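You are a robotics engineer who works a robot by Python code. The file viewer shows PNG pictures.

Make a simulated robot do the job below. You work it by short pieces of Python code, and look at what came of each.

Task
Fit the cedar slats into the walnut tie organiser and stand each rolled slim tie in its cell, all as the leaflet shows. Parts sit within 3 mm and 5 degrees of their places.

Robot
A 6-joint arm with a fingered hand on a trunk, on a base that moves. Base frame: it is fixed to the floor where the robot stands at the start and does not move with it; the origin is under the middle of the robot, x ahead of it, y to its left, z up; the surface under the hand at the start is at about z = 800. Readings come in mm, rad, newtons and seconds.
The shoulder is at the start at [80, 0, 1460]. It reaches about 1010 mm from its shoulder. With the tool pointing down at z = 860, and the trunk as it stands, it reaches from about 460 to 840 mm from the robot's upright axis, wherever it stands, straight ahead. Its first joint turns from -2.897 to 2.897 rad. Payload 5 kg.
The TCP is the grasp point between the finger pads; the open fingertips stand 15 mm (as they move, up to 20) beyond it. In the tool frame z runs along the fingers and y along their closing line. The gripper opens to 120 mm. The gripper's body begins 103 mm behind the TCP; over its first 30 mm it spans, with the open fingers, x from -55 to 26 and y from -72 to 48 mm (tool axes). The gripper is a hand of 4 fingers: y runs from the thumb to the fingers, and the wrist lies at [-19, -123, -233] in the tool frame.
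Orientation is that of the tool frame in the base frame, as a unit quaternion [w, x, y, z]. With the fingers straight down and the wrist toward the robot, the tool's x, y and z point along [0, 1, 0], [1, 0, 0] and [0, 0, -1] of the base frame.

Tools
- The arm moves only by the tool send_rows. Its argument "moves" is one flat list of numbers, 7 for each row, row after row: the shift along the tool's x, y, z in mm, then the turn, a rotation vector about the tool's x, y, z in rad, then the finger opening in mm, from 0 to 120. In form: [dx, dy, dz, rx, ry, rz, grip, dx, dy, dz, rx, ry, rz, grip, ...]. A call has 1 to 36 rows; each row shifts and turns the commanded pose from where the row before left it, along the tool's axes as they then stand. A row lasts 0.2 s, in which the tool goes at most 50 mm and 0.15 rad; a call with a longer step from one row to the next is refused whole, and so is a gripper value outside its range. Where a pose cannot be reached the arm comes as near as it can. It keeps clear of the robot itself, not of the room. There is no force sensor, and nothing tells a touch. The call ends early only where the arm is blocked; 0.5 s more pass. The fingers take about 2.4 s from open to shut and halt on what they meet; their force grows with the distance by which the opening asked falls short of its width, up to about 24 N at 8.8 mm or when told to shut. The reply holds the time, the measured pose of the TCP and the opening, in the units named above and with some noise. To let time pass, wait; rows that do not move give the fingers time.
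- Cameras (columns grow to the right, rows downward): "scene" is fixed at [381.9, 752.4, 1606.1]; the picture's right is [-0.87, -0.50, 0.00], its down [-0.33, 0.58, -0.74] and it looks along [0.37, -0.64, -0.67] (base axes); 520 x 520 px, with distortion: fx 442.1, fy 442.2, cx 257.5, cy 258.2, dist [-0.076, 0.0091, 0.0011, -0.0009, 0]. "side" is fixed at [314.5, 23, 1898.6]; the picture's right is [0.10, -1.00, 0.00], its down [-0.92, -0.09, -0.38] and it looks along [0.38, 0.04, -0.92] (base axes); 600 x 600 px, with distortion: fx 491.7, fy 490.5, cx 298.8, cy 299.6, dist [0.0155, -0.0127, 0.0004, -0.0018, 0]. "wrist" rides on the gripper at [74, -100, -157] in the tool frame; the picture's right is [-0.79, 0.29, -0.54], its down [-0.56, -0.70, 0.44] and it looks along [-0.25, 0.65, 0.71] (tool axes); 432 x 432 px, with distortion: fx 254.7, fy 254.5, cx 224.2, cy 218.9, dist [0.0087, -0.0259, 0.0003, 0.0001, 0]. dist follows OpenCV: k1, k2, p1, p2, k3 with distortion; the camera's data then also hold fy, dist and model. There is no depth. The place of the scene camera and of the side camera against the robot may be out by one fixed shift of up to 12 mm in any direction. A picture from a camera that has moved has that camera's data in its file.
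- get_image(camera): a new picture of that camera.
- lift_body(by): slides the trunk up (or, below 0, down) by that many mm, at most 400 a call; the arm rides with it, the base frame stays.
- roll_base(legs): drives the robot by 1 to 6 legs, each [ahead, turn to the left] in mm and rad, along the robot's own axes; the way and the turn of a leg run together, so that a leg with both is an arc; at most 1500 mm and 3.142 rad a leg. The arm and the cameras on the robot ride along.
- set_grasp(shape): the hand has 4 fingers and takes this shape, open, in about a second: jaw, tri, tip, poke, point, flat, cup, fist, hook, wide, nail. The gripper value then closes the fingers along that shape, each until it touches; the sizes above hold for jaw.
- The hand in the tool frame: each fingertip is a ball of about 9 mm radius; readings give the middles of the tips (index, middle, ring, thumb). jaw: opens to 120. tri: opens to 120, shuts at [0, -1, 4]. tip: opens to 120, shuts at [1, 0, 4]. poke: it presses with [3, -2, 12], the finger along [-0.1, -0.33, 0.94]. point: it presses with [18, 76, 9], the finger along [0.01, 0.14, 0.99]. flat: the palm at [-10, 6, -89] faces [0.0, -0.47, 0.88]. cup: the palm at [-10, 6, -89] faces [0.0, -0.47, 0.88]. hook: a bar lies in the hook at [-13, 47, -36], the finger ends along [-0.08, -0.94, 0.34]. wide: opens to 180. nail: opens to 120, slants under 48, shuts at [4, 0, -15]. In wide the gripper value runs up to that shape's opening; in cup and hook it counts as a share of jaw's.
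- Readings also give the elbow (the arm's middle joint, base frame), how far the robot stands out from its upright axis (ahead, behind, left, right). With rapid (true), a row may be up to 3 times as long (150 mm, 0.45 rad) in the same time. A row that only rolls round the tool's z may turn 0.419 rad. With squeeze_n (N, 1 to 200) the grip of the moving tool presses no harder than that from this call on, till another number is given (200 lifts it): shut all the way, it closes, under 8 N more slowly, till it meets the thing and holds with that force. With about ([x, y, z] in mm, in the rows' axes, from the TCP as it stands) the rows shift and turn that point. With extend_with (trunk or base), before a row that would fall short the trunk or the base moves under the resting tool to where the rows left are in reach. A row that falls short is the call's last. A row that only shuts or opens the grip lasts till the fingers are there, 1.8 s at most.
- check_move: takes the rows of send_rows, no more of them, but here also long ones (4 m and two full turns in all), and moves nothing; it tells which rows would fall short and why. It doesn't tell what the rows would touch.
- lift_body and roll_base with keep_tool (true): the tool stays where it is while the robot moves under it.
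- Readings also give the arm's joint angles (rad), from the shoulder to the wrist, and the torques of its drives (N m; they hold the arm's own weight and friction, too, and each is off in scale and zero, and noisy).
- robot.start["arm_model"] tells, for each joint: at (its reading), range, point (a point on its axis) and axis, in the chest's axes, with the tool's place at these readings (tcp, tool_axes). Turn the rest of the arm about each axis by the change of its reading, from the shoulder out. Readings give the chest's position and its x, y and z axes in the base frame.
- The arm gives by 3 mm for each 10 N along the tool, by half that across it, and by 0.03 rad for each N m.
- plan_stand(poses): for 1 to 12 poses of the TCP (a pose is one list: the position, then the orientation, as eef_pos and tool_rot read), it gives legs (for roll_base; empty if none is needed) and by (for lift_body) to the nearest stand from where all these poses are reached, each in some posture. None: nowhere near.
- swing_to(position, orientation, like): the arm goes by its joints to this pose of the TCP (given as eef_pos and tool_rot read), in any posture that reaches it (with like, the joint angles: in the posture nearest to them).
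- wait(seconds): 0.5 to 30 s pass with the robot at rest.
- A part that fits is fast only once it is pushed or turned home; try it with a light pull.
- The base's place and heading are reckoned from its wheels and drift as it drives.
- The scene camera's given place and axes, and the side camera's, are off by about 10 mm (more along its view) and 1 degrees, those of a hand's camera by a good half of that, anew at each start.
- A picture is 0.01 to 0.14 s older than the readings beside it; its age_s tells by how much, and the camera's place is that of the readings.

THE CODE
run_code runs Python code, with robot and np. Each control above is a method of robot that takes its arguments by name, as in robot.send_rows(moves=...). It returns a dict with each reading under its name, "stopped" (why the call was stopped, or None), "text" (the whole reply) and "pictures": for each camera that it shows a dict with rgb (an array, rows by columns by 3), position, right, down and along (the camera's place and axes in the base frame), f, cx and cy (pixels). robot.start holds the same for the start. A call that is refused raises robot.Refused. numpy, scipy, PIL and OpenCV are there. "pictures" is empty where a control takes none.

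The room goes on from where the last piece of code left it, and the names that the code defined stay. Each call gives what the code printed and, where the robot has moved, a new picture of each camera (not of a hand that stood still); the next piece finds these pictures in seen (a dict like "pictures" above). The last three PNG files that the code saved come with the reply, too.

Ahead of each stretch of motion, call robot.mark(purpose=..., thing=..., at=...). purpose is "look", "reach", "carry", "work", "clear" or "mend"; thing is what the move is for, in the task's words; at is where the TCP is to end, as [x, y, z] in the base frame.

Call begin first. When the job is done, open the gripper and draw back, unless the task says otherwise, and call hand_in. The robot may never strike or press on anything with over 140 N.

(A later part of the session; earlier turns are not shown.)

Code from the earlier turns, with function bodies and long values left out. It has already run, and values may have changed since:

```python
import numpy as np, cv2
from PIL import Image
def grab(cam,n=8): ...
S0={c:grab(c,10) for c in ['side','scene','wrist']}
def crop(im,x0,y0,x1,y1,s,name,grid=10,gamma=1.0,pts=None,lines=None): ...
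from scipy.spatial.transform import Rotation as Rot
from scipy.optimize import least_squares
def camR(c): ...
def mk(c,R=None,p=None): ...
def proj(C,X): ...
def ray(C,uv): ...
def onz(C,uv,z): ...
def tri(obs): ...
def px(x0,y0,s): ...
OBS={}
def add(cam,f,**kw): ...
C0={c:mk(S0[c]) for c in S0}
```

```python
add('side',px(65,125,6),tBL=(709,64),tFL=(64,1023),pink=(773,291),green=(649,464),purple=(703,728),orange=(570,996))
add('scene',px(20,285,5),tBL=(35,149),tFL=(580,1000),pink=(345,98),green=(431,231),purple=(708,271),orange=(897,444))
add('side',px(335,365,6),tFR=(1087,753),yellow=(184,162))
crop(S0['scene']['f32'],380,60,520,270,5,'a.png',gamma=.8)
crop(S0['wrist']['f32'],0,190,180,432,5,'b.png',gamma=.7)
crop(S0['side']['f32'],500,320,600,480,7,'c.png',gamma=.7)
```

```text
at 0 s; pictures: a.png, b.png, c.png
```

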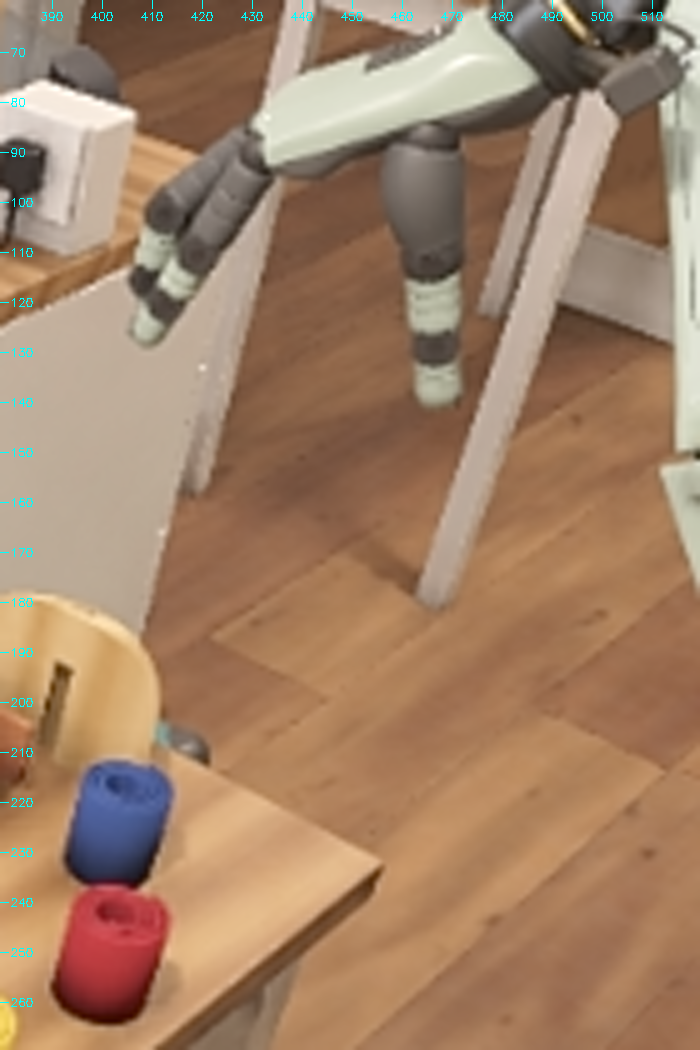

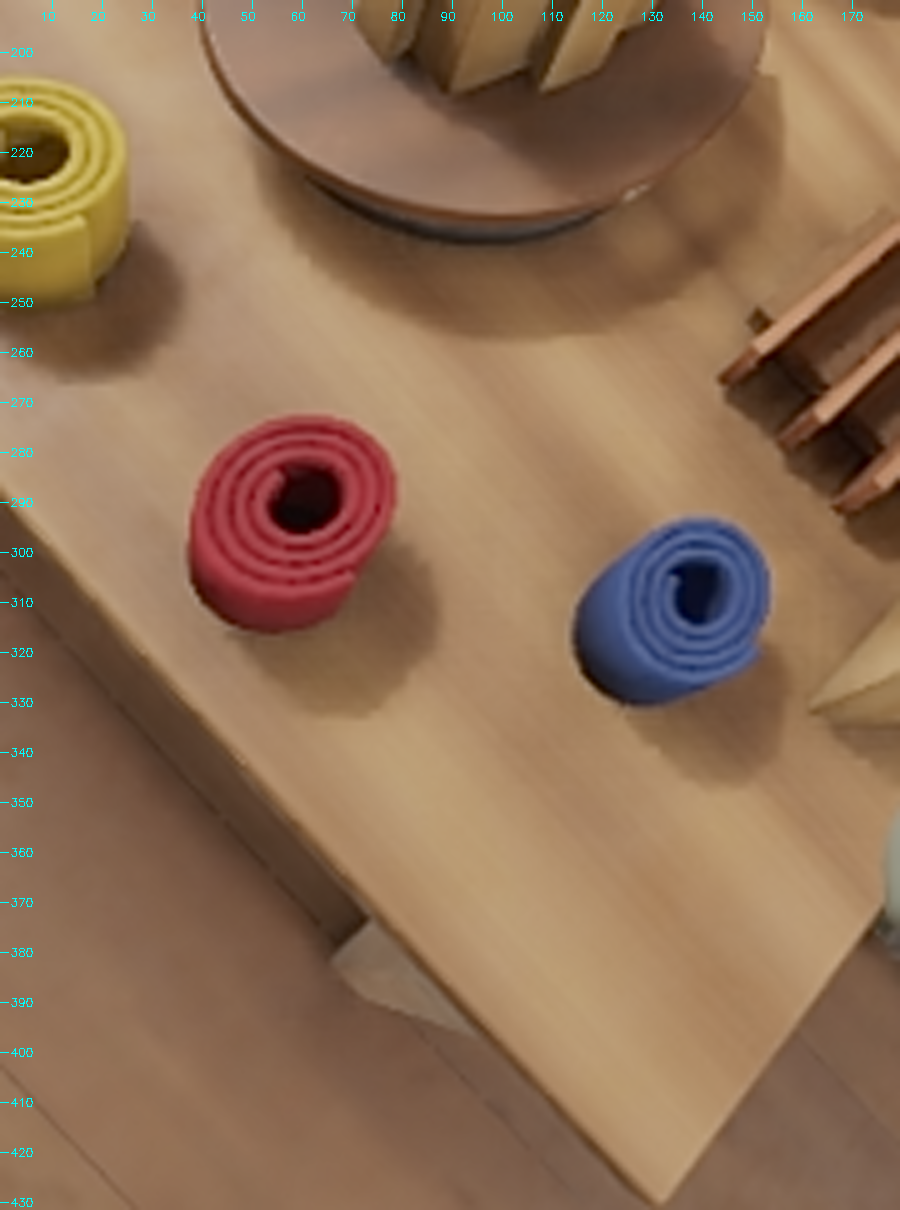

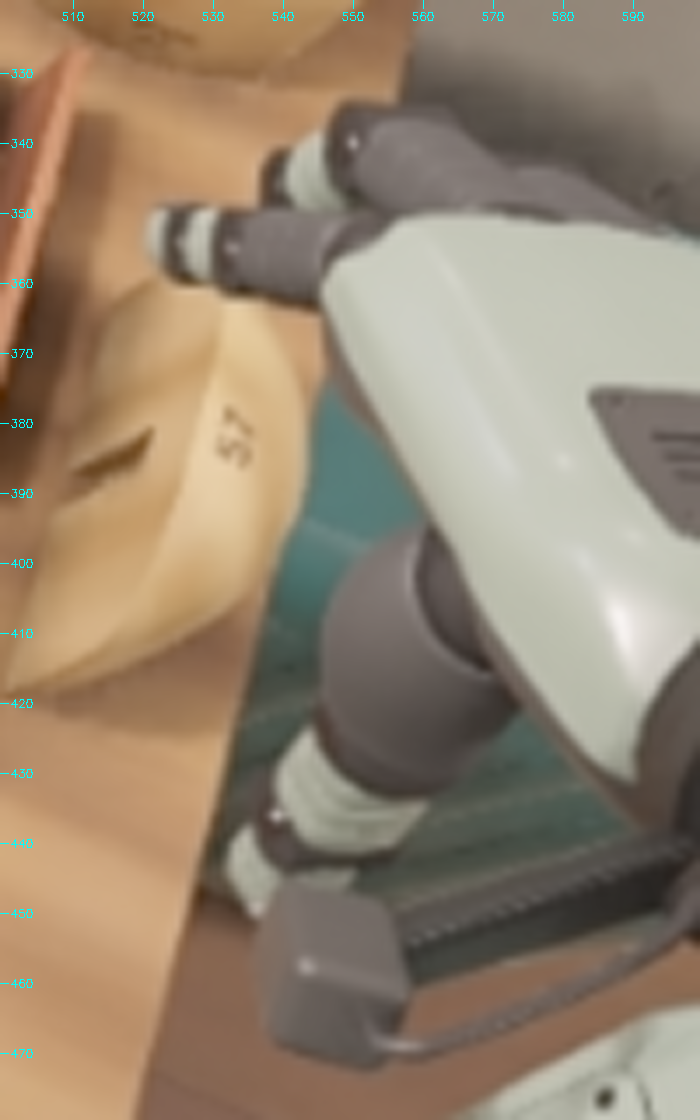

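```python
add('scene',px(380,60,5),tFR=(382,866))
add('wrist',px(0,190,5),tFR=(662,1204),red=(307,497),yellow=(30,148))
OBS['s1B'].pop('wrist',None)
def quat2R(q): return Rot.from_quat([q[1],q[2],q[3],q[0]]).as_matrix()
def R2quat(R):
    q=Rot.from_matrix(R).as_quat(); return [q[3],q[0],q[1],q[2]]
groups={'table':['tBL','tFL','tFR','bFRb','bFLb'],'box':['bBL','bBR','bFR','bFL'],'tie':['red','blue','yellow','teal','pink','green','purple','orange'],'short':['s1B','s1F','s2B','s2F','s3B','s3F'],'long':['LL','LR','n1','n2','n3'],'key':['kBL','kBR','kFR','kFL']}
g_of={p:g for g,l in groups.items() for p in l}
names=list(OBS); cams=['side','scene','wrist']
z0=dict(table=800,box=848,tie=855,short=850,long=850,key=965)
X0=np.array([tri([(C0[c],uv) for c,uv in OBS[k].items()]) if len(OBS[k])>1 else onz(C0[list(OBS[k])[0]],list(OBS[k].values())[0],z0[g_of[k]]) for k in names])
def adj(C,v):
    D=dict(C); D['R']=Rot.from_rotvec(v[:3]).as_matrix()@C['R']; D['p']=C['p']+v[3:6]; return D
def unpack(x):
    Cs={c:adj(C0[c],x[6*i:6*i+6]) for i,c in enumerate(cams)}
    zs=dict(zip(groups,x[18:18+len(groups)])); X=x[18+len(groups):].reshape(-1,3); return Cs,zs,X
def res(x):
    Cs,zs,X=unpack(x); r=[]
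    for i,k in enumerate(names):
        for c,uv in OBS[k].items(): r+=list((proj(Cs[c],X[i])[0]-uv)/.4)
        if k in g_of: r.append((X[i,2]-zs[g_of[k]])/.5)
    for i,c in enumerate(cams):
        s=(.006,3.5) if c=='wrist' else (.012,10)
        r+=list(x[6*i:6*i+3]/s[0])+list(x[6*i+3:6*i+6]/s[1])
    r.append((zs['table']-800)/3)
    return np.array(r)
sol=least_squares(res,np.r_[np.zeros(18),list(z0.values()),X0.ravel()],loss='soft_l1',x_scale='jac')
Cs,zs,X=unpack(sol.x); PT=dict(zip(names,X))
print(zs); print(sol.x[:18].reshape(3,6)*[57.3,57.3,57.3,1,1,1])
for k in names: print(k,PT[k],[(c[:2],(proj(Cs[c],PT[k])[0]-uv).round(1)) for c,uv in OBS[k].items()])
d=lambda a,b:(np.linalg.norm(PT[a]-PT[b]),np.degrees(np.arctan2(*(PT[b]-PT[a])[1::-1])))
for a,b in [('bFR','bFL'),('bBR','bBL'),('bFL','bBL'),('bFR','bBR'),('LR','LL'),('n3','n2'),('n2','n1'),('s1F','s1B'),('s2F','s2B'),('s3F','s3B'),('s2F','s1F'),('s3F','s2F'),('tFR','tFL'),('tFL','tBL')]: print(a,b,d(a,b))
```

```text
{'table': np.float64(801.0890693532633), 'box': np.float64(852.851583210055), 'tie': np.float64(858.5553887187156), 'short': np.float64(849.1540026344037), 'long': np.float64(845.2567699552766), 'key': np.float64(962.2709057617549)}
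[[ 0.02  0.37  0.05 10.71  5.28 -1.69]
 [ 0.06 -0.11  0.24  4.47  4.82  5.  ]
 [-0.1  -0.02  0.07 -1.52 -1.16 -2.  ]]
kBL [ 728.7  -149.91  962.52] [('si', array([-0.4, -0. ])), ('sc', array([-0.1,  0. ])), ('wr', array([0.1, 0.4]))]
kBR [ 704.46 -200.45  962.35] [('si', array([-0.2, -0.2])), ('sc', array([0.2, 0.1])), ('wr', array([0.1, 0.2]))]
kFR [ 632.34 -166.36  962.17] [('si', array([ 0.1, -0.1])), ('sc', array([ 0.1, -0.2])), ('wr', array([-0.1, -0. ]))]
kFL [ 655.79 -116.27  962.05] [('si', array([-0.1,  0.2])), ('sc', array([ 0.1, -0.3])), ('wr', array([ 0.1, -0.2]))]
s1B [ 747.27 -344.54  849.15] [('si', array([-0.,  0.]))]
s1F [ 618.36 -303.92  849.17] [('si', array([-0.1,  0.1])), ('sc', array([0.2, 0.2])), ('wr', array([ 0.2, -0.1]))]
s2B [ 738.31 -376.95  849.07] [('si', array([0.3, 0. ])), ('sc', array([0.3, 0.1])), ('wr', array([-0.1, -0.6]))]
s2F [ 607.84 -336.3   849.18] [('si', array([-0. , -0.1])), ('sc', array([0., 0.])), ('wr', array([-0. ,  0.1]))]
s3B [ 727.55 -409.4   849.04] [('si', array([ 0.1, -0.1])), ('sc', array([ 0.4, -0.2])), ('wr', array([-0.2, -0.2]))]
s3F [ 596.75 -367.98  849.32] [('si', array([ 0.1, -0.6])), ('sc', array([-0.1,  0.7])), ('wr', array([-0.1,  0.4]))]
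LR [ 849.74 -433.76  845.36] [('si', array([0.1, 0.1])), ('sc', array([-0.2,  0.3]))]
LL [ 943.94 -174.1   845.26] [('si', array([-0., -0.]))]
n1 [ 917.51 -237.51  845.26] [('si', array([-0., -0.]))]
n2 [ 895.36 -302.16  845.19] [('si', array([0.2, 0.1])), ('wr', array([-0.1, -0.3]))]
n3 [ 872.35 -367.59  845.22] [('si', array([-0.1,  0.6])), ('sc', array([-0.3, -0.2])), ('wr', array([ 0.2, -0.1]))]
red [ 501.25 -212.47  858.48] [('si', array([0.2, 0.2])), ('sc', array([-0.3, -0.2])), ('wr', array([-0.1, -0.1]))]
blue [ 530.96 -325.96  858.62] [('si', array([-0. , -0.1])), ('sc', array([-0.2,  0. ])), ('wr', array([-0. ,  0.2]))]
yellow [547.91 -91.16 858.53] [('sc', array([-0.1,  0.1])), ('si', array([ 0.5, -0.3])), ('wr', array([-0.2,  0. ]))]
teal [795.31   8.11 858.56] [('sc', array([0.3, 0.1])), ('wr', array([ 0.2, -0. ])), ('si', array([-0.4, -0.1]))]
bBR [734.39  -6.79 853.03] [('wr', array([0.2, 0.1])), ('si', array([-0.2, -0.1])), ('sc', array([0.1, 0.5]))]
lfTR [ 966.07 -113.65 1064.09] [('wr', array([-0.,  0.])), ('si', array([0. , 0.3])), ('sc', array([-0.3, -0.2]))]
lfBR [822.78 -64.27 802.45] [('wr', array([-0.2,  0.1])), ('si', array([ 0.2, -0.2]))]
bBL [827.48 271.9  852.77] [('si', array([-0.1,  0.1])), ('sc', array([-0.1, -0.3]))]
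bFR [587.35  41.12 852.76] [('si', array([-0.2,  0.4])), ('sc', array([-0.3, -0.8]))]
bFL [679.04 320.73 852.86] [('si', array([ 0. , -0.4])), ('sc', array([0.2, 0.1]))]
bFRb [587.05  41.43 801.23] [('si', array([0.3, 0.1])), ('sc', array([-0.3,  0.3]))]
bFLb [680.17 320.66 801.27] [('si', array([0.5, 0.2])), ('sc', array([-0.3,  0.3]))]
lfTL [1101.9   286.68 1064.5 ] [('si', array([0. , 0.1])), ('sc', array([-0.1, -0. ]))]
lfBL [956.51 335.17 805.3 ] [('si', array([-0. , -0.1])), ('sc', array([0.1, 0. ]))]
tBL [1224.38  441.73  800.99] [('si', array([-0.2,  0.1])), ('sc', array([-0. , -0.4]))]
tFL [724.6  608.66 801.02] [('si', array([-0.2,  0.2])), ('sc', array([-0.1, -0.2]))]
pink [1062.19  370.05  858.66] [('si', array([ 0.2, -0. ])), ('sc', array([-0.1,  0.2]))]
green [972.29 406.08 858.57] [('si', array([ 0., -0.])), ('sc', array([0., 0.]))]
purple [853.83 361.45 858.54] [('si', array([-0. , -0.3])), ('sc', array([0.2, 0.1]))]
orange [734.62 390.36 858.5 ] [('si', array([-0.1, -0.3])), ('sc', array([0.2, 0. ]))]
tFR [ 385.16 -416.22  800.96] [('si', array([-0.5,  0.1])), ('sc', array([ 0.2, -1.7])), ('wr', array([ 0.1, -0. ]))]
bFR bFL (np.float64(294.25845248560313), np.float64(71.84475801520935))
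bBR bBL (np.float64(293.8280554071761), np.float64(71.529108650692))
bFL bBL (np.float64(156.2679672529983), np.float64(-18.209370105098944))
bFR bBR (np.float64(154.64965724385092), np.float64(-18.04879133891387))
LR LL (np.float64(276.2143176520961), np.float64(70.06154760492939))
n3 n2 (np.float64(69.36037991454457), np.float64(70.62307417160885))
n2 n1 (np.float64(68.34376137441456), np.float64(71.09090398481978))
s1F s1B (np.float64(135.1577120486527), np.float64(-17.48852809360536))
s2F s2B (np.float64(136.64871565298236), np.float64(-17.306903360631942))
s3F s3B (np.float64(137.2072497853299), np.float64(-17.573983920126576))
s2F s1F (np.float64(34.039602212250415), np.float64(72.01110226201212))
s3F s2F (np.float64(33.56474738880452), np.float64(70.7005811343306))
tFR tFL (np.float64(1079.6315139520332), np.float64(71.67566896547484))
tFL tBL (np.float64(526.9264858495052), np.float64(-18.46919807830852))
at 0 s; pictures: none, as the robot has not moved
```

```python
th=np.radians(-18.3); U=np.array([np.cos(th),np.sin(th),0]); V=np.array([-np.sin(th),np.cos(th),0]); Z=np.array([0,0,1.])
RT=np.array([U,V,Z]).T
w2t=lambda p:np.asarray(p)@RT
t2w=lambda p:np.asarray(p,float)@RT.T
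for k in names: print(k,w2t(PT[k]).round(1),end='; ')
def ortho(C,im,z,u0,u1,v0,v1,s,name=None,grid=50,gamma=.8,R=None,o=np.zeros(3)):
    R=RT if R is None else R
    us=u1-(np.arange(int((u1-u0)*s))+.5)/s; vs=v1-(np.arange(int((v1-v0)*s))+.5)/s
    UU,VV=np.meshgrid(us,vs,indexing='ij')
    W=np.c_[UU.ravel(),VV.ravel(),np.full(UU.size,z)]@R.T+o
    uv=proj(C,W).astype(np.float32).reshape(*UU.shape,2)
    c=cv2.remap(im.astype(np.float32),uv[...,0],uv[...,1],cv2.INTER_CUBIC)
    c=np.ascontiguousarray((255*(np.clip(c,0,255)/255)**gamma).astype(np.uint8))
    if grid:
        for u in range(int(np.ceil(u0/grid))*grid,int(u1),grid):
            Y=int((u1-u)*s); cv2.line(c,(0,Y),(10,Y),(0,255,255),1); cv2.putText(c,str(u),(12,Y+4),0,.4,(0,255,255),1)
            for v in range(int(np.ceil(v0/grid))*grid,int(v1),grid): cv2.circle(c,(int((v1-v)*s),Y),1,(0,255,255),-1)
        for v in range(int(np.ceil(v0/grid))*grid,int(v1),grid):
            X=int((v1-v)*s); cv2.line(c,(X,0),(X,10),(0,255,255),1); cv2.putText(c,str(v),(X-12,22),0,.4,(0,255,255),1)
    if name: Image.fromarray(c).save(name)
    return c
ortho(Cs['side'],S0['side']['f32'],801,450,1080,-320,850,1.1,'a.png')
ortho(Cs['side'],S0['side']['f32'],847,640,1020,-300,200,2.4,'b.png')
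AM=robot.start['arm_model']
Jp=np.array(AM['point']);Ja=np.array(AM['axis']);q0=np.array(AM['at']);Jr=np.array(AM['range'])
def fk(q,allp=False):
    R=np.eye(3);t=np.zeros(3);ps=[];axs=[]
    for i in range(7):
        ps.append(R@Jp[i]+t);axs.append(R@Ja[i])
        if i==2: continue
        Ri=Rot.from_rotvec(Ja[i]/np.linalg.norm(Ja[i])*(q[i]-q0[i])).as_matrix()
        t=R@(Jp[i]-Ri@Jp[i])+t; R=R@Ri
    p=R@np.array(AM['tcp'])+t; Rt=R@np.array(AM['tool_axes']).T
    return (p,Rt,np.array(ps),np.array(axs)) if allp else (p,Rt)
print(); print(fk(np.array([0,0,0,0,0,0,0.]),True))
print(onz(Cs['side'],[(290,511),(203,590),(391,590)],280))
```

```text
kBL [738.9  86.5 962.5]; kBR [731.8  30.9 962.4]; kFR [652.6  40.6 962.2]; kFL [659.1  95.5 962.1]; s1B [817.7 -92.5 849.2]; s1F [682.5 -94.4 849.2]; s2B [ 819.3 -126.1  849.1]; s2F [ 682.7 -128.4  849.2]; s3B [ 819.3 -160.3  849. ]; s3F [ 682.1 -162.   849.3]; LR [ 943.  -145.   845.4]; LL [950.9 131.1 845.3]; n1 [945.7  62.6 845.3]; n2 [945.   -5.7 845.2]; n3 [943.6 -75.1 845.2]; red [542.6 -44.3 858.5]; blue [ 606.5 -142.8  858.6]; yellow [548.8  85.5 858.5]; teal [752.5 257.4 858.6]; bBR [699.4 224.1 853. ]; lfTR [ 952.9  195.4 1064.1]; lfBR [801.3 197.3 802.4]; bBL [700.3 518.  852.8]; bFR [544.7 223.5 852.8]; bFL [544.  517.7 852.9]; bFRb [544.3 223.7 801.2]; bFLb [545.1 518.  801.3]; lfTL [ 956.2  618.2 1064.5]; lfBL [802.9 618.6 805.3]; tBL [1023.8  803.8  801. ]; tFL [496.8 805.4 801. ]; pink [892.3 684.9 858.7]; green [795.6 690.8 858.6]; purple [697.2 611.3 858.5]; orange [574.9 601.3 858.5]; tFR [ 496.4 -274.2  801. ]; 
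(array([   37.96,    19.46, -1007.03]), array([[-0. ,  0.8, -0.6],
       [ 1. , -0. , -0. ],
       [-0. , -0.6, -0.8]]), array([[  79.9 ,    0.2 ,  105.1 ],
       [  79.9 ,    0.19,    0.1 ],
       [  79.92,    0.12, -122.05],
       [ 118.65,    0.12, -407.05],
       [  80.  ,    0.11, -515.81],
       [  80.01,    0.07, -746.93],
       [  80.04,    0.1 , -816.97]]), array([[ 0., -0., -1.],
       [ 0., -1.,  0.],
       [ 0.,  0.,  0.],
       [ 0., -1.,  0.],
       [-0., -0., -1.],
       [ 0., -1.,  0.],
       [ 0., -0., -1.]]))
[[ 287.66   52.26  280.  ]
 [  58.42  276.87  280.  ]
 [ 110.27 -256.71  280.  ]]
at 0 s; pictures: a.png, b.png
```

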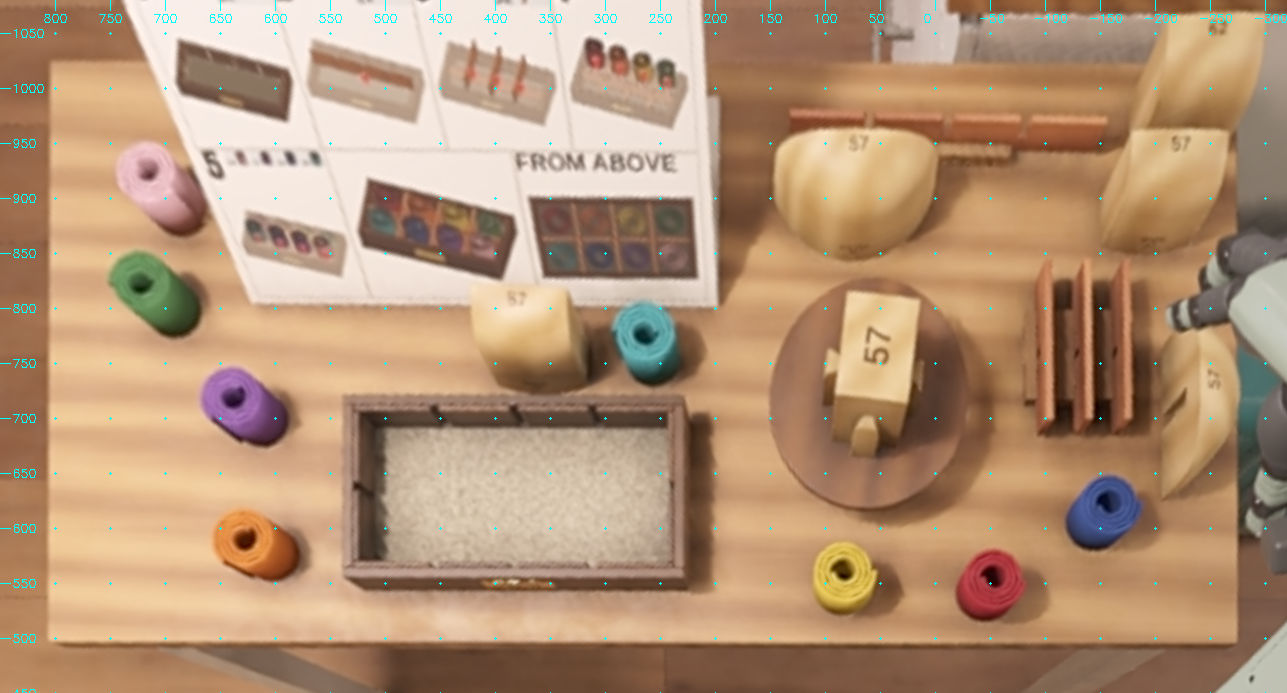

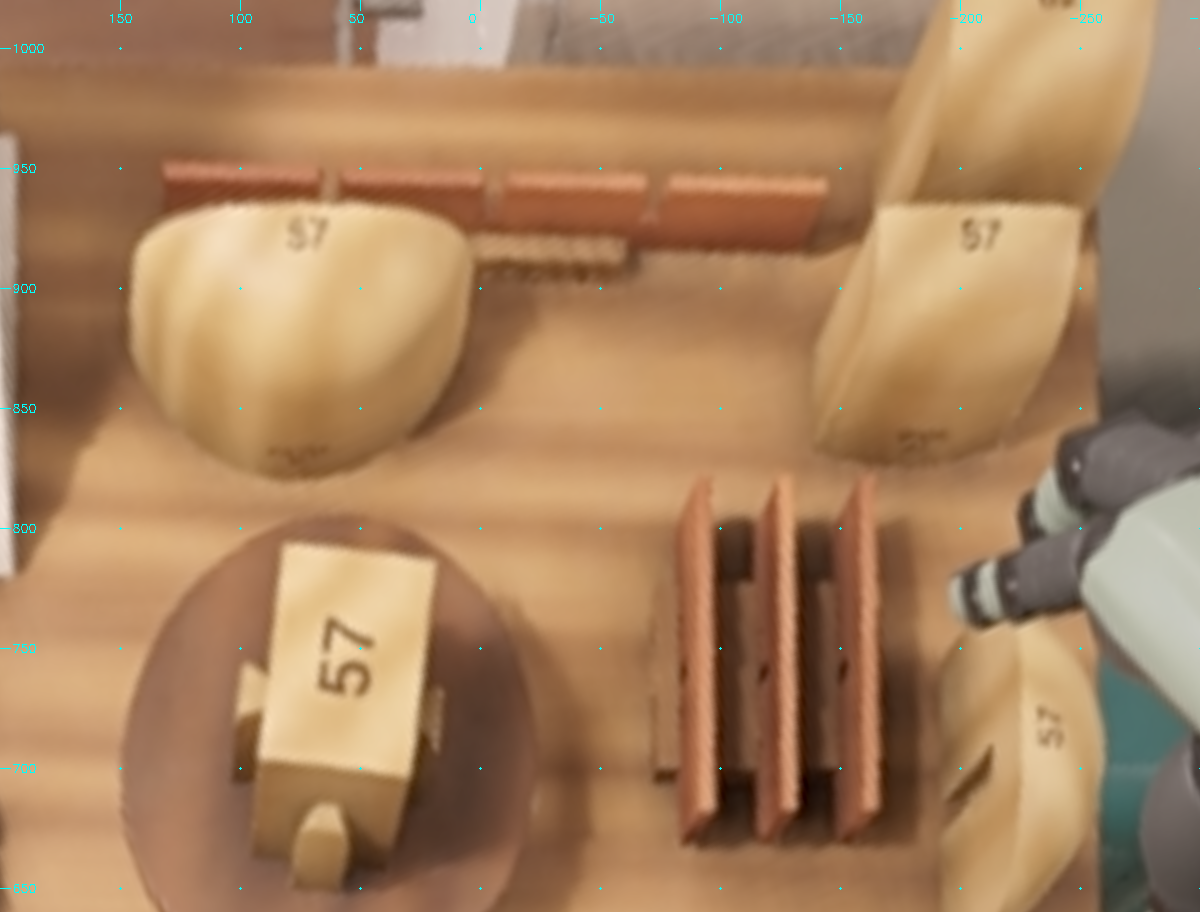

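```python
fs=px(380,220,5); fc=px(250,130,6); fw=px(0,20,5); fwb=px(100,140,6)
T3=lambda **o: w2t(tri([(Cs[c],uv) for c,uv in o.items()]))
print('hA',T3(side=fs(236,163),scene=fc(190,360),wrist=fw(880,604)))
print('hB',T3(side=fs(815,385),scene=fc(550,178),wrist=fwb(917,538)))
print('hB corner',T3(side=fs(729,333),scene=fc(488,198),wrist=fwb(864,447)))
print('hC',T3(side=fs(932,235),scene=fc(467,86)))
print('hD',T3(side=fs(768,815),scene=fc(888,315),wrist=fwb(682,950)))
print('hD slot top',T3(side=fs(708,812),scene=fc(857,380),wrist=fwb(606,942)))
print('hD foot',T3(side=fs(605,996),wrist=fwb(370,1156)))
print('hE',T3(side=px(175,240,6)(692,87),scene=px(190,240,7)(310,108),wrist=fw(173,140)))
print('hE corner',T3(side=px(175,240,6)(803,105),scene=px(190,240,7)(385,50),wrist=fw(264,218)))
print('hE corner L',T3(side=px(175,240,6)(612,27),scene=px(190,240,7)(205,145)))
print('hE foot',w2t(onz(Cs['wrist'],[fw(160,430),fw(250,415)],801)))
print('s1 foot',T3(side=fs(402,772),scene=fc(720,573),wrist=fwb(266,761)),'s3 foot',T3(side=fs(549,830),wrist=fwb(407,914)))
print('long foot',T3(side=fs(652,337),scene=fc(410,325),wrist=fwb(772,489)))
fb=px(175,240,6); fa=px(190,240,7)
print('floor BL',T3(side=fb(290,204),scene=fa(152,600)),'floor BR', w2t(onz(Cs['scene'],fa(703,250),810)))
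for i,(a,b) in enumerate([((424,212),(260,436)),((585,279),(419,338)),((746,346),(567,245))]): print('groove top',T3(side=fb(*a),scene=fa(*b)))
for i,(a,b) in enumerate([((426,254),(268,515)),((586,319),(423,412)),((744,384),(571,322))]): print('groove bot',T3(side=fb(*a),scene=fa(*b)))
r=robot.get_image(camera='wrist'); print(r.keys()); print(r['text'])
```

```text
hA [890.78  74.94 902.33]
hB [ 889.89 -191.2   901.98]
hB corner [ 899.53 -151.47  901.74]
hC [ 974.24 -217.27  914.88]
hD [ 694.1  -218.79  900.39]
hD slot top [ 697.8  -207.91  864.84]
hD foot [ 627.46 -209.66  794.95]
hE [761.43 356.95 902.3 ]
hE corner [771.19 316.   900.37]
hE corner L [772.   395.23 901.95]
hE foot [[733.96 316.5  801.  ]
 [772.01 315.57 801.  ]]
s1 foot [683.5  -95.39 805.95] s3 foot [ 685.16 -164.14  804.15]
long foot [ 939.1  -144.94  807.52]
floor BL [679.5  496.97 829.45] floor BR [687.18 235.32 810.  ]
groove top [690.17 439.87 855.75]
groove top [690.18 370.96 854.54]
groove top [689.74 302.9  854.73]
groove bot [686.97 441.42 820.4 ]
groove bot [687.97 371.46 819.6 ]
groove bot [687.57 302.85 818.38]
dict_keys(['stopped', 'text', 'taken', 'pictures'])
taken
at 0 s; pictures: none, as the robot has not moved
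```

```python
import time, os; print(os.cpu_count())
def toolR(yaw,lean=0,side=0,B=None):
    # yaw: direction (deg, table frame) of the tool's y (thumb->fingers); lean: about tool x
    a=np.radians(yaw); y=np.array([np.cos(a),np.sin(a),0]); z=np.array([0,0,-1.]); x=np.cross(y,z)
    R=np.array([x,y,z]).T@Rot.from_rotvec([np.radians(lean),0,0]).as_matrix()@Rot.from_rotvec([0,np.radians(side),0]).as_matrix()
    return (RT if B is None else B)@R
act=[0,1,3,4,5,6]
def ik(p,R,q):
    q=np.array(q,float)
    for it in range(60):
        pp,RR,ps,ax=fk(q,True)
        e=np.r_[(p-pp)/300,Rot.from_matrix(R@RR.T).as_rotvec()]
        if np.abs(e).max()<1e-4: break
        J=np.array([np.r_[np.cross(ax[i],pp-ps[i])/300,ax[i]] for i in act]).T
        dq=np.linalg.solve(J.T@J+1e-4*np.eye(6),J.T@e); dq*=min(1,.4/np.abs(dq).max())
        q[act]+=dq; q=np.clip(q,Jr[:,0],Jr[:,1])
    return q,np.abs(e).max()
def ikw(pw,Rw,stand,zc,q=None):
    x,y,h=stand; Rb=Rot.from_rotvec([0,0,h]).as_matrix()
    p=Rb.T@(pw-np.array([x,y,zc])); R=Rb.T@Rw
    if q is None:
        w=p+R@np.array([-19,-123,-233]); q=[-np.arctan2(w[1],w[0]-80),.6,0,1.3,0,-1.2,0]
    q,e=ik(p,R,q); return q,e
poses={'Lpick':((945,-28,838),0),'Lplace':((622,349,842),0),
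 's1A':((720,-93,838),-90),'s3A':((780,-161,838),-90),'s1B':((720,-93,838),90),'s3B':((780,-161,838),90),
 'sp1A':((592,302,842),-90),'sp3A':((592,440,842),-90),'sp1B':((592,302,842),90),'sp3B':((592,440,842),90),
 'pink':((892,685,855),0),'pink45':((892,685,855),-30),'green':((796,691,855),20),'red':((543,-44,855),-45),'blue':((606,-143,855),-45),'teal':((752,257,855),0),'teal45':((752,257,855),45),
 'cF2':((588,336,865),45),'cF2m':((588,336,865),-45),'cF4':((588,268,865),-45),'cF1':((588,474,865),45),'cB1':((656,474,865),-45)}
for (su,sv,h,zc) in [(160,290,0,1360),(180,270,0,1340)]:
    s=t2w([su,sv,0]); print('stand',su,sv,zc,s)
    for k,(p,yaw) in poses.items():
        q,e=ikw(t2w(p),toolR(yaw),(s[0],s[1],th+h),zc); print(' ',k,q,round(e,4))
```

```text
2
stand 160 290 1360 [242.97 225.09   0.  ]
  Lpick [ 0.53  0.87  0.    0.66  0.37 -0.98 -0.65] 0.0
  Lplace [-0.15 -0.24  0.    2.28 -0.09 -1.4   0.14] 0.0
  s1A [ 0.51  0.4   0.    1.49 -0.55 -1.54  0.97] 0.0
  s3A [ 0.56  0.64  0.    1.09 -0.55 -1.38  1.02] 0.0
  s1B [ 0.79  1.1   0.    0.19  0.43 -1.76 -2.39] 0.0734
  s3B [ 0.8   1.21  0.    0.03  0.38 -1.72 -2.43] 0.2709
  sp1A [-0.39  0.01  0.    2.05 -0.75 -2.01  1.56] 0.151
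  sp3A [-0.71  0.18  0.    1.87 -0.71 -2.01  1.84] 0.2785
  sp1B [ 0.29  0.07  0.    1.97  0.74 -2.01 -1.49] 0.0924
  sp3B [-0.07  0.03  0.    2.01  0.69 -1.9  -1.22] 0.0
  pink [-0.62  0.75  0.    0.93 -0.39 -1.16  0.68] 0.0
  pink45 [-0.69  0.98  0.    0.47 -0.63 -1.26  1.35] 0.0001
  green [-0.65  0.49  0.    1.39 -0.19 -1.27  0.3 ] 0.0
  red [ 0.91 -0.05  0.    2.15  0.08 -1.45 -0.11] 0.0
  blue [ 0.94  0.22  0.    1.82  0.09 -1.39 -0.14] 0.0
  teal [ 0.13  0.09  0.    1.98  0.08 -1.43 -0.12] 0.0
  teal45 [ 0.3   0.24  0.    1.78  0.56 -1.66 -0.92] 0.0
  cF2 [ 0.2  -0.17  0.    2.29  0.53 -1.71 -0.8 ] 0.0
  cF2m [-0.45 -0.18  0.    2.3  -0.63 -1.82  0.98] 0.0
  cF4 [-0.2  -0.24  0.    2.35 -0.53 -1.7   0.81] 0.0
  cF1 [-0.29 -0.15  0.    2.27  0.29 -1.54 -0.41] 0.0
  cB1 [-0.68  0.13  0.    1.96 -0.69 -1.92  1.16] 0.0
stand 180 270 1340 [255.67 199.83   0.  ]
  Lpick [ 0.51  0.74  0.    0.96  0.33 -1.14 -0.57] 0.0
  Lplace [-0.24 -0.26  0.    2.36 -0.15 -1.47  0.21] 0.0
  s1A [ 0.5   0.35  0.    1.64 -0.56 -1.63  0.94] 0.0
  s3A [ 0.55  0.56  0.    1.28 -0.54 -1.48  0.97] 0.0
  s1B [ 0.79  0.9   0.    0.64  0.48 -1.99 -2.27] 0.0
  s3B [ 0.8   1.22  0.    0.03  0.39 -1.73 -2.42] 0.1876
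  sp1A [-0.48  0.01  0.    2.13 -0.79 -2.01  1.55] 0.2351
  sp3A [-0.79  0.21  0.    1.93 -0.76 -2.01  1.84] 0.3645
  sp1B [ 0.26  0.03  0.    2.08  0.77 -2.01 -1.41] 0.1192
  sp3B [-0.13  0.01  0.    2.1   0.69 -1.92 -1.13] 0.0
  pink [-0.66  0.74  0.    1.01 -0.4  -1.24  0.69] 0.0
  pink45 [-0.73  0.94  0.    0.62 -0.62 -1.37  1.32] 0.0
  green [-0.7   0.5   0.    1.44 -0.22 -1.33  0.34] 0.0
  red [ 0.92 -0.1   0.    2.26  0.08 -1.52 -0.11] 0.0
  blue [ 0.95  0.17  0.    1.94  0.1  -1.47 -0.14] 0.0
  teal [ 0.09  0.06  0.    2.08  0.05 -1.5  -0.07] 0.0
  teal45 [ 0.27  0.21  0.    1.89  0.56 -1.72 -0.86] 0.0
  cF2 [ 0.14 -0.2   0.    2.39  0.51 -1.74 -0.72] 0.0
  cF2m [-0.55 -0.17  0.    2.36 -0.67 -1.93  1.01] 0.0
  cF4 [-0.3  -0.25  0.    2.43 -0.58 -1.8   0.84] 0.0
  cF1 [-0.38 -0.15  0.    2.35  0.24 -1.58 -0.32] 0.0
  cB1 [-0.75  0.15  0.    2.   -0.73 -2.01  1.17] 0.0003
at 0 s; pictures: none, as the robot has not moved
```

```python
def margin(p,yaw,sh,zc,side=0,lean=0):
    # sh: shoulder (u,v); closed-form reach and wrist-bend margins
    R=toolR(yaw,lean,side,B=np.eye(3)); w=np.array(p)+R@np.array([-19.3,-123,-233]); a7=R@np.array([0,.602,.7985])
    dv=w-np.array([sh[0],sh[1],zc]); D=np.linalg.norm(dv); h=np.hypot(*dv[:2])
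    if D>747: return (747-D,0,h)
    ang=np.arccos((342.1**2+D*D-408.9**2)/(2*342.1*D))+np.arctan2(dv[2],h)
    f=np.r_[np.cos(ang)*dv[:2]/h,np.sin(ang)]
    return (747-D,2.007-np.arccos(f@a7),h)
def okset(L,sh,zc,dzs=(0,110)):
    ms=np.array([margin(np.array(p)+[0,0,dz],y,sh,zc) for p,y in L for dz in dzs]); return ms.min(0)
phL=[((945,-28,838),0),((622,349,842),0)]
phS=[((720,-93,838),-90),((720,-161,838),-90),((652,302,842),-90),((652,440,842),-90)]
phS2=[((720,-93,838),-90),((720,-161,838),-90),((592,302,842),-90),((592,440,842),-90)]
phP=[((892,685,855),10),((588,268,865),-45)]
for sh in [(200,260),(200,300),(200,340),(220,300),(220,350),(240,300),(240,350),(240,400)]:
    print('shoulder',sh)
    for nm,L in [('L',phL),('S',phS),('S2',phS2),('P',phP)]:
        print('  ',nm,[(zc,*okset(L,sh,zc).round(2).tolist()[:2]) for zc in (1280,1340,1400,1460,1520,1560)],okset(L,sh,1400)[2].round())
```

```text
shoulder (200, 260)
   L [(1280, 22.43, 0.05), (1340, 2.9, 0.26), (1400, -20.83, 0.0), (1460, -48.39, 0.0), (1520, -79.39, 0.0), (1560, -101.79, 0.0)] 307.0
   S [(1280, 127.98, -0.45), (1340, 105.23, -0.36), (1400, 77.86, -0.25), (1460, 46.41, -0.12), (1520, 11.4, 0.01), (1560, -13.67, 0.0)] 463.0
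   S2 [(1280, 127.98, -0.54), (1340, 105.23, -0.45), (1400, 77.86, -0.34), (1460, 46.41, -0.21), (1520, 11.4, -0.08), (1560, -13.67, 0.0)] 408.0
   P [(1280, 29.69, -0.2), (1340, 11.35, -0.02), (1400, -11.3, 0.0), (1460, -37.89, 0.0), (1520, -68.04, 0.0), (1560, -89.93, 0.0)] 299.0
shoulder (200, 300)
   L [(1280, 4.58, 0.05), (1340, -14.49, 0.0), (1400, -37.69, 0.0), (1460, -64.68, 0.0), (1520, -95.08, 0.0), (1560, -117.07, 0.0)] 300.0
   S [(1280, 107.76, -0.43), (1340, 85.71, -0.34), (1400, 59.12, -0.23), (1460, 28.48, -0.11), (1520, -5.69, 0.0), (1560, -30.22, 0.0)] 450.0
   S2 [(1280, 107.76, -0.52), (1340, 85.71, -0.43), (1400, 59.12, -0.32), (1460, 28.48, -0.19), (1520, -5.69, -0.06), (1560, -30.22, 0.0)] 393.0
   P [(1280, 50.32, -0.17), (1340, 31.45, 0.02), (1400, 8.19, 0.21), (1460, -19.08, 0.0), (1520, -49.95, 0.0), (1560, -72.32, 0.0)] 290.0
shoulder (200, 340)
   L [(1280, -14.95, 0.0), (1340, -33.54, 0.0), (1400, -56.2, 0.0), (1460, -82.58, 0.0), (1520, -112.35, 0.0), (1560, -133.91, 0.0)] 299.0
   S [(1280, 85.74, -0.41), (1340, 64.4, -0.32), (1400, 38.6, -0.21), (1460, 8.82, -0.09), (1520, -24.48, 0.0), (1560, -48.43, 0.0)] 441.0
   S2 [(1280, 85.74, -0.5), (1340, 64.4, -0.4), (1400, 38.6, -0.29), (1460, 8.82, -0.16), (1520, -24.48, -0.03), (1560, -48.43, 0.0)] 382.0
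   P [(1280, 69.21, -0.14), (1340, 49.84, 0.06), (1400, 25.98, 0.26), (1460, -1.94, 0.0), (1520, -33.48, 0.0), (1560, -56.31, 0.0)] 287.0
shoulder (220, 300)
   L [(1280, 21.26, 0.02), (1340, 1.76, 0.26), (1400, -21.94, 0.0), (1460, -49.46, 0.0), (1520, -80.42, 0.0), (1560, -102.79, 0.0)] 281.0
   S [(1280, 123.3, -0.46), (1340, 100.72, -0.37), (1400, 73.53, -0.26), (1460, 42.27, -0.14), (1520, 7.46, -0.0), (1560, -17.49, 0.0)] 431.0
   S2 [(1280, 123.3, -0.55), (1340, 100.72, -0.46), (1400, 73.53, -0.35), (1460, 42.27, -0.22), (1520, 7.46, -0.08), (1560, -17.49, 0.0)] 374.0
   P [(1280, 66.71, -0.2), (1340, 47.4, 0.0), (1400, 23.62, 0.2), (1460, -4.21, 0.0), (1520, -35.66, 0.0), (1560, -58.43, 0.0)] 271.0
shoulder (220, 350)
   L [(1280, -3.95, 0.0), (1340, -22.81, 0.0), (1400, -45.78, 0.0), (1460, -72.5, 0.0), (1520, -102.62, 0.0), (1560, -124.42, 0.0)] 280.0
   S [(1280, 94.85, -0.44), (1340, 73.22, -0.34), (1400, 47.1, -0.23), (1460, 16.97, -0.11), (1520, -16.69, 0.0), (1560, -40.87, 0.0)] 419.0
   S2 [(1280, 94.85, -0.52), (1340, 73.22, -0.42), (1400, 47.1, -0.31), (1460, 16.97, -0.18), (1520, -16.69, -0.04), (1560, -40.87, 0.0)] 361.0
   P [(1280, 90.62, -0.16), (1340, 70.63, 0.06), (1400, 46.06, 0.27), (1460, 17.37, 0.47), (1520, -14.97, 0.0), (1560, -38.34, 0.0)] 268.0
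shoulder (240, 300)
   L [(1280, 37.76, 0.0), (1340, 17.82, 0.25), (1400, -6.38, 0.0), (1460, -34.45, 0.0), (1520, -65.98, 0.0), (1560, -88.74, 0.0)] 261.0
   S [(1280, 138.58, -0.49), (1340, 115.45, -0.4), (1400, 87.66, -0.29), (1460, 55.76, -0.17), (1520, 20.3, -0.03), (1560, -5.07, 0.0)] 412.0
   S2 [(1280, 138.58, -0.58), (1340, 115.45, -0.49), (1400, 87.66, -0.38), (1460, 55.76, -0.25), (1520, 20.3, -0.11), (1560, -5.07, -0.01)] 355.0
   P [(1280, 82.9, -0.22), (1340, 63.14, -0.01), (1400, 38.83, 0.2), (1460, 10.42, 0.39), (1520, -21.63, 0.0), (1560, -44.8, 0.0)] 251.0
shoulder (240, 350)
   L [(1280, 11.98, 0.0), (1340, -7.28, 0.0), (1400, -30.7, 0.0), (1460, -57.92, 0.0), (1520, -88.57, 0.0), (1560, -110.73, 0.0)] 260.0
   S [(1280, 109.45, -0.46), (1340, 87.34, -0.37), (1400, 60.68, -0.26), (1460, 29.99, -0.13), (1520, -4.26, 0.0), (1560, -28.83, 0.0)] 400.0
   S2 [(1280, 109.45, -0.54), (1340, 87.34, -0.45), (1400, 60.68, -0.33), (1460, 29.99, -0.2), (1520, -4.26, -0.06), (1560, -28.83, 0.0)] 341.0
   P [(1280, 107.42, -0.18), (1340, 86.92, 0.05), (1400, 61.77, 0.27), (1460, 32.45, 0.47), (1520, -0.55, 0.0), (1560, -24.35, 0.0)] 248.0
shoulder (240, 400)
   L [(1280, -16.21, -0.0), (1340, -34.77, 0.0), (1400, -57.39, 0.0), (1460, -83.74, 0.0), (1520, -113.47, 0.0), (1560, -135.0, 0.0)] 268.0
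   S [(1280, 77.84, -0.42), (1340, 56.75, -0.33), (1400, 31.23, -0.21), (1460, 1.74, -0.08), (1520, -31.26, 0.0), (1560, -55.0, 0.0)] 393.0
   S2 [(1280, 77.84, -0.49), (1340, 56.75, -0.4), (1400, 31.23, -0.28), (1460, 1.74, -0.14), (1520, -31.26, -0.01), (1560, -55.0, 0.0)] 334.0
   P [(1280, 128.86, -0.14), (1340, 107.67, 0.1), (1400, 81.73, 0.33), (1460, 51.57, 0.54), (1520, 17.71, 0.73), (1560, -6.67, 0.0)] 254.0
at 0 s; pictures: none, as the robot has not moved
```

```python
st=robot.start
def row(p0,R0,p1,R1,g): return list(R0.T@(p1-p0))+list(Rot.from_matrix(R0.T@R1).as_rotvec())+[g]
def emu(seq,su,sv,zc,h=0):
    p0=np.array(st['eef_pos']);R0=quat2R(st['tool_rot']);rows=[]
    Rh=Rot.from_rotvec([0,0,h]).as_matrix()
    for p,yaw,side in seq:
        p1=Rh.T@(np.array(p,float)-[su,sv,zc-1461.4]); R1=Rh.T@toolR(yaw,0,side,B=np.eye(3))
        rows+=row(p0,R0,p1,R1,60); p0,R0=p1,R1
    r=robot.check_move(moves=[float(a) for a in rows]); return r['text']
print(toolR(-90,0,15,B=np.eye(3)))
for su,sv in [(150,280)]:
    print('L',emu([((700,-28,1000),0,0),((945,-28,838),0,0),((945,-28,990),0,0),((622,349,990),0,0),((622,349,842),0,0)],su,sv,1330))
    for zc in (1400,1460,1500):
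        print('S',zc,emu([((720,-93,990),-45,15),((720,-93,990),-90,15),((720,-161,838),-90,15),((720,-93,990),-90,15),((592,302,950),-90,15),((592,302,842),-90,15),((592,440,950),-90,15),((592,440,842),-90,15)],su,sv,zc))
    for zc in (1360,1400):
        print('P',zc,emu([((700,200,1000),0,0),((892,685,980),10,0),((892,685,858),10,0),((588,268,950),-45,0),((588,268,865),-45,0),((588,336,950),45,0),((588,336,865),45,0),((588,405,865),45,0),((588,474,865),45,0)],su,sv,zc))
```

```text
[[ 0.97  0.    0.26]
 [ 0.   -1.    0.  ]
 [ 0.26  0.   -0.97]]
L would fall short: row 4 (row 4: joint 5 at its end (1 is at the shoulder); short by 72.0 mm and 0.0 rad; another posture of the arm reaches the last pose; with extend_with the robot looks for a place from which the rows are in reach)
fingertips at the last pose, as now bent (base frame): [[540.0, 77.0, 968.0], [541.0, 55.0, 967.0], [541.0, 33.0, 972.0], [403.0, 69.0, 971.0]]
S 1400 would fall short: row 5, 6, 7, 8 (row 5: joint 5 at its end (1 is at the shoulder); short by 83.0 mm and 0.0 rad; the last pose is in reach with the trunk moved by 50.0 mm; with extend_with the robot looks for a place from which the rows are in reach)
fingertips at the last pose, as now bent (base frame): [[451.0, 92.0, 901.0], [430.0, 91.0, 894.0], [407.0, 91.0, 893.0], [442.0, 229.0, 900.0]]
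S 1460 would fall short: row 7, 8 (row 7: joint 5 at its end (1 is at the shoulder); short by 85.0 mm and 0.0 rad; another posture of the arm reaches the last pose; with extend_with the robot looks for a place from which the rows are in reach)
fingertips at the last pose, as now bent (base frame): [[451.0, 92.0, 841.0], [430.0, 90.0, 834.0], [407.0, 90.0, 833.0], [442.0, 229.0, 840.0]]
S 1500 would fall short: row 7, 8 (row 7: joint 5 at its end (1 is at the shoulder); short by 46.0 mm and 0.0 rad; another posture of the arm reaches the last pose; with extend_with the robot looks for a place from which the rows are in reach)
fingertips at the last pose, as now bent (base frame): [[450.0, 91.0, 801.0], [429.0, 90.0, 794.0], [407.0, 90.0, 793.0], [442.0, 228.0, 800.0]]
P 1360 every row is in reach
fingertips at the last pose, as now bent (base frame): [[480.0, 247.0, 961.0], [497.0, 233.0, 960.0], [512.0, 217.0, 965.0], [389.0, 145.0, 963.0]]
P 1400 every row is in reach
fingertips at the last pose, as now bent (base frame): [[480.0, 247.0, 921.0], [497.0, 233.0, 920.0], [512.0, 217.0, 925.0], [389.0, 145.0, 923.0]]
at 0 s; pictures: scene, wrist, side
```

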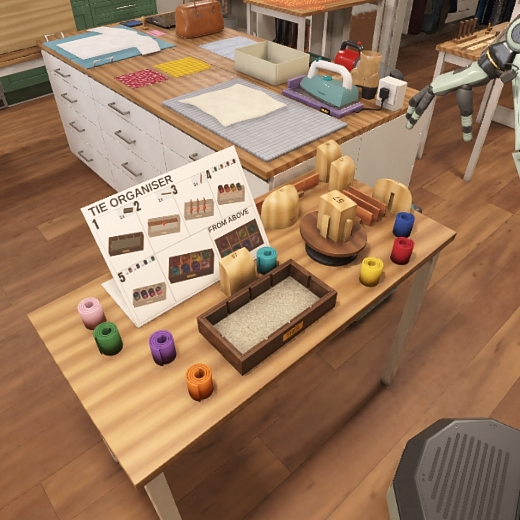

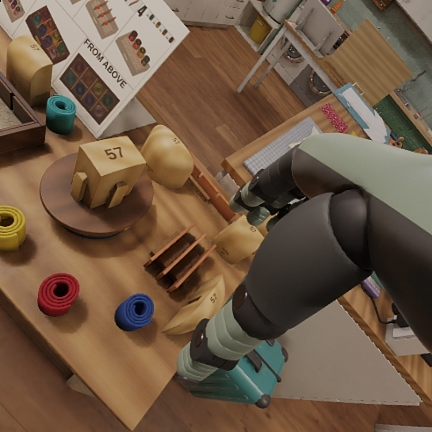

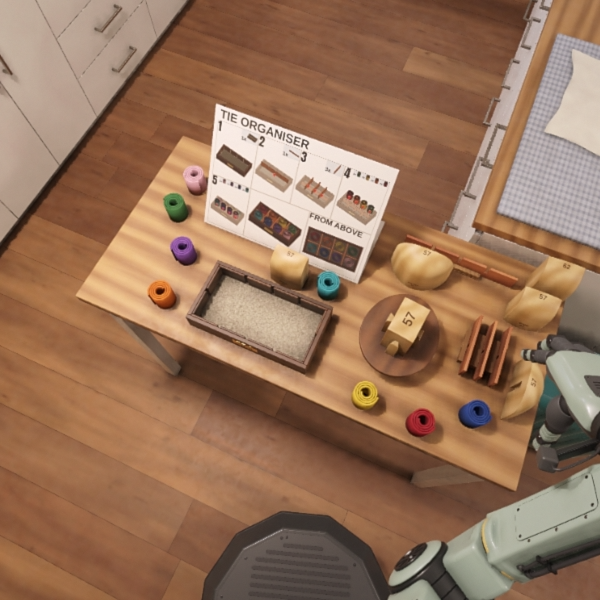

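```python
def best(L,sh):
    b=None
    for zc in range(1260,1545,10):
        m=np.array([margin(p,y,sh,zc,s) for p,y,s in L]).min(0)
        sc=min(m[0]/200,m[1])
        if b is None or sc>b[0]: b=(round(sc,2),zc,round(m[0]),round(m[1],2),round(m[2]))
    return tuple(float(x) for x in b)
LL=[((945,-28,838),0,0),((945,-28,960),0,0),((622,349,842),0,0),((622,349,930),0,0),((780,200,1000),0,0)]
def SS(s,uo): return [((720+uo,-93,838),-90,s),((720+uo,-161,838),-90,s),((592+uo,302,842),-90,s),((592+uo,440,842),-90,s),((592+uo,440,905),-90,s),((700,200,1000),-90,s)]
PP=[((892,685,858),10,0),((588,268,865),-45,0),((588,268,940),-45,0),((656,474,940),45,0)]
for su in (180,200,220,240):
  for sv in (220,260,300,340):
    sh=(su,sv); print(sh,'L',best(LL,sh),'S15',best(SS(15,0),sh),'S20',best(SS(20,0),sh),'S15far',best(SS(15,60),sh),'P',best(PP,sh))
```

```text
(180, 220) L (0.11, 1270.0, 24.0, 0.11, 337.0) S15 (0.19, 1530.0, 39.0, 0.19, 391.0) S20 (0.23, 1530.0, 45.0, 0.23, 375.0) S15far (0.14, 1480.0, 29.0, 0.17, 443.0) P (-0.06, 1300.0, -13.0, -0.05, 330.0)
(180, 260) L (0.05, 1260.0, 11.0, 0.08, 327.0) S15 (0.16, 1510.0, 36.0, 0.16, 372.0) S20 (0.2, 1510.0, 43.0, 0.2, 355.0) S15far (0.12, 1460.0, 25.0, 0.13, 426.0) P (0.02, 1320.0, 3.0, 0.04, 318.0)
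(180, 300) L (-0.03, 1260.0, -7.0, 0.0, 320.0) S15 (0.14, 1490.0, 30.0, 0.14, 356.0) S20 (0.19, 1490.0, 38.0, 0.19, 338.0) S15far (0.09, 1430.0, 23.0, 0.09, 412.0) P (0.1, 1330.0, 20.0, 0.11, 310.0)
(180, 340) L (-0.13, 1260.0, -26.0, 0.0, 319.0) S15 (0.12, 1460.0, 28.0, 0.12, 344.0) S20 (0.17, 1460.0, 36.0, 0.17, 325.0) S15far (0.07, 1410.0, 13.0, 0.08, 402.0) P (0.17, 1340.0, 34.0, 0.18, 307.0)
(200, 220) L (0.16, 1300.0, 32.0, 0.19, 318.0) S15 (0.19, 1540.0, 45.0, 0.19, 374.0) S20 (0.22, 1540.0, 51.0, 0.22, 359.0) S15far (0.16, 1490.0, 37.0, 0.16, 426.0) P (-0.02, 1320.0, -3.0, -0.02, 312.0)
(200, 260) L (0.11, 1280.0, 22.0, 0.13, 307.0) S15 (0.18, 1530.0, 36.0, 0.18, 354.0) S20 (0.21, 1530.0, 42.0, 0.22, 337.0) S15far (0.14, 1480.0, 27.0, 0.15, 408.0) P (0.06, 1340.0, 12.0, 0.08, 299.0)
(200, 300) L (0.05, 1260.0, 10.0, 0.05, 300.0) S15 (0.15, 1510.0, 31.0, 0.16, 337.0) S20 (0.19, 1500.0, 44.0, 0.19, 320.0) S15far (0.11, 1450.0, 27.0, 0.11, 393.0) P (0.14, 1350.0, 29.0, 0.16, 290.0)
(200, 340) L (-0.05, 1260.0, -10.0, 0.0, 299.0) S15 (0.14, 1480.0, 29.0, 0.14, 324.0) S20 (0.18, 1480.0, 36.0, 0.19, 306.0) S15far (0.09, 1430.0, 17.0, 0.1, 383.0) P (0.22, 1360.0, 44.0, 0.24, 287.0)
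(220, 220) L (0.21, 1320.0, 43.0, 0.22, 300.0) S15 (0.16, 1540.0, 57.0, 0.16, 358.0) S20 (0.19, 1540.0, 63.0, 0.19, 342.0) S15far (0.17, 1510.0, 38.0, 0.17, 408.0) P (0.02, 1340.0, 6.0, 0.02, 294.0)
(220, 260) L (0.17, 1300.0, 33.0, 0.17, 288.0) S15 (0.18, 1540.0, 41.0, 0.18, 336.0) S20 (0.21, 1540.0, 47.0, 0.21, 320.0) S15far (0.15, 1500.0, 29.0, 0.16, 390.0) P (0.1, 1360.0, 21.0, 0.13, 279.0)
(220, 300) L (0.11, 1280.0, 21.0, 0.11, 281.0) S15 (0.16, 1520.0, 36.0, 0.16, 319.0) S20 (0.2, 1520.0, 42.0, 0.2, 301.0) S15far (0.12, 1470.0, 29.0, 0.12, 375.0) P (0.19, 1360.0, 41.0, 0.19, 271.0)
(220, 340) L (0.03, 1260.0, 7.0, 0.03, 279.0) S15 (0.15, 1500.0, 29.0, 0.16, 305.0) S20 (0.19, 1490.0, 41.0, 0.19, 287.0) S15far (0.1, 1450.0, 20.0, 0.12, 363.0) P (0.27, 1370.0, 56.0, 0.27, 267.0)
(240, 220) L (0.24, 1350.0, 48.0, 0.27, 281.0) S15 (0.13, 1540.0, 69.0, 0.13, 341.0) S20 (0.16, 1540.0, 74.0, 0.16, 327.0) S15far (0.19, 1530.0, 39.0, 0.19, 391.0) P (0.06, 1360.0, 13.0, 0.06, 276.0)
(240, 260) L (0.2, 1330.0, 40.0, 0.22, 268.0) S15 (0.15, 1540.0, 53.0, 0.15, 319.0) S20 (0.19, 1540.0, 58.0, 0.19, 303.0) S15far (0.16, 1510.0, 36.0, 0.16, 372.0) P (0.15, 1370.0, 32.0, 0.15, 260.0)
(240, 300) L (0.14, 1310.0, 28.0, 0.17, 261.0) S15 (0.17, 1540.0, 35.0, 0.18, 300.0) S20 (0.2, 1530.0, 47.0, 0.2, 283.0) S15far (0.14, 1490.0, 30.0, 0.14, 356.0) P (0.24, 1380.0, 49.0, 0.25, 251.0)
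(240, 340) L (0.09, 1280.0, 17.0, 0.09, 259.0) S15 (0.16, 1510.0, 34.0, 0.16, 286.0) S20 (0.2, 1510.0, 40.0, 0.21, 268.0) S15far (0.12, 1460.0, 28.0, 0.12, 344.0) P (0.32, 1390.0, 63.0, 0.34, 247.0)
at 0 s; pictures: none, as the robot has not moved
```

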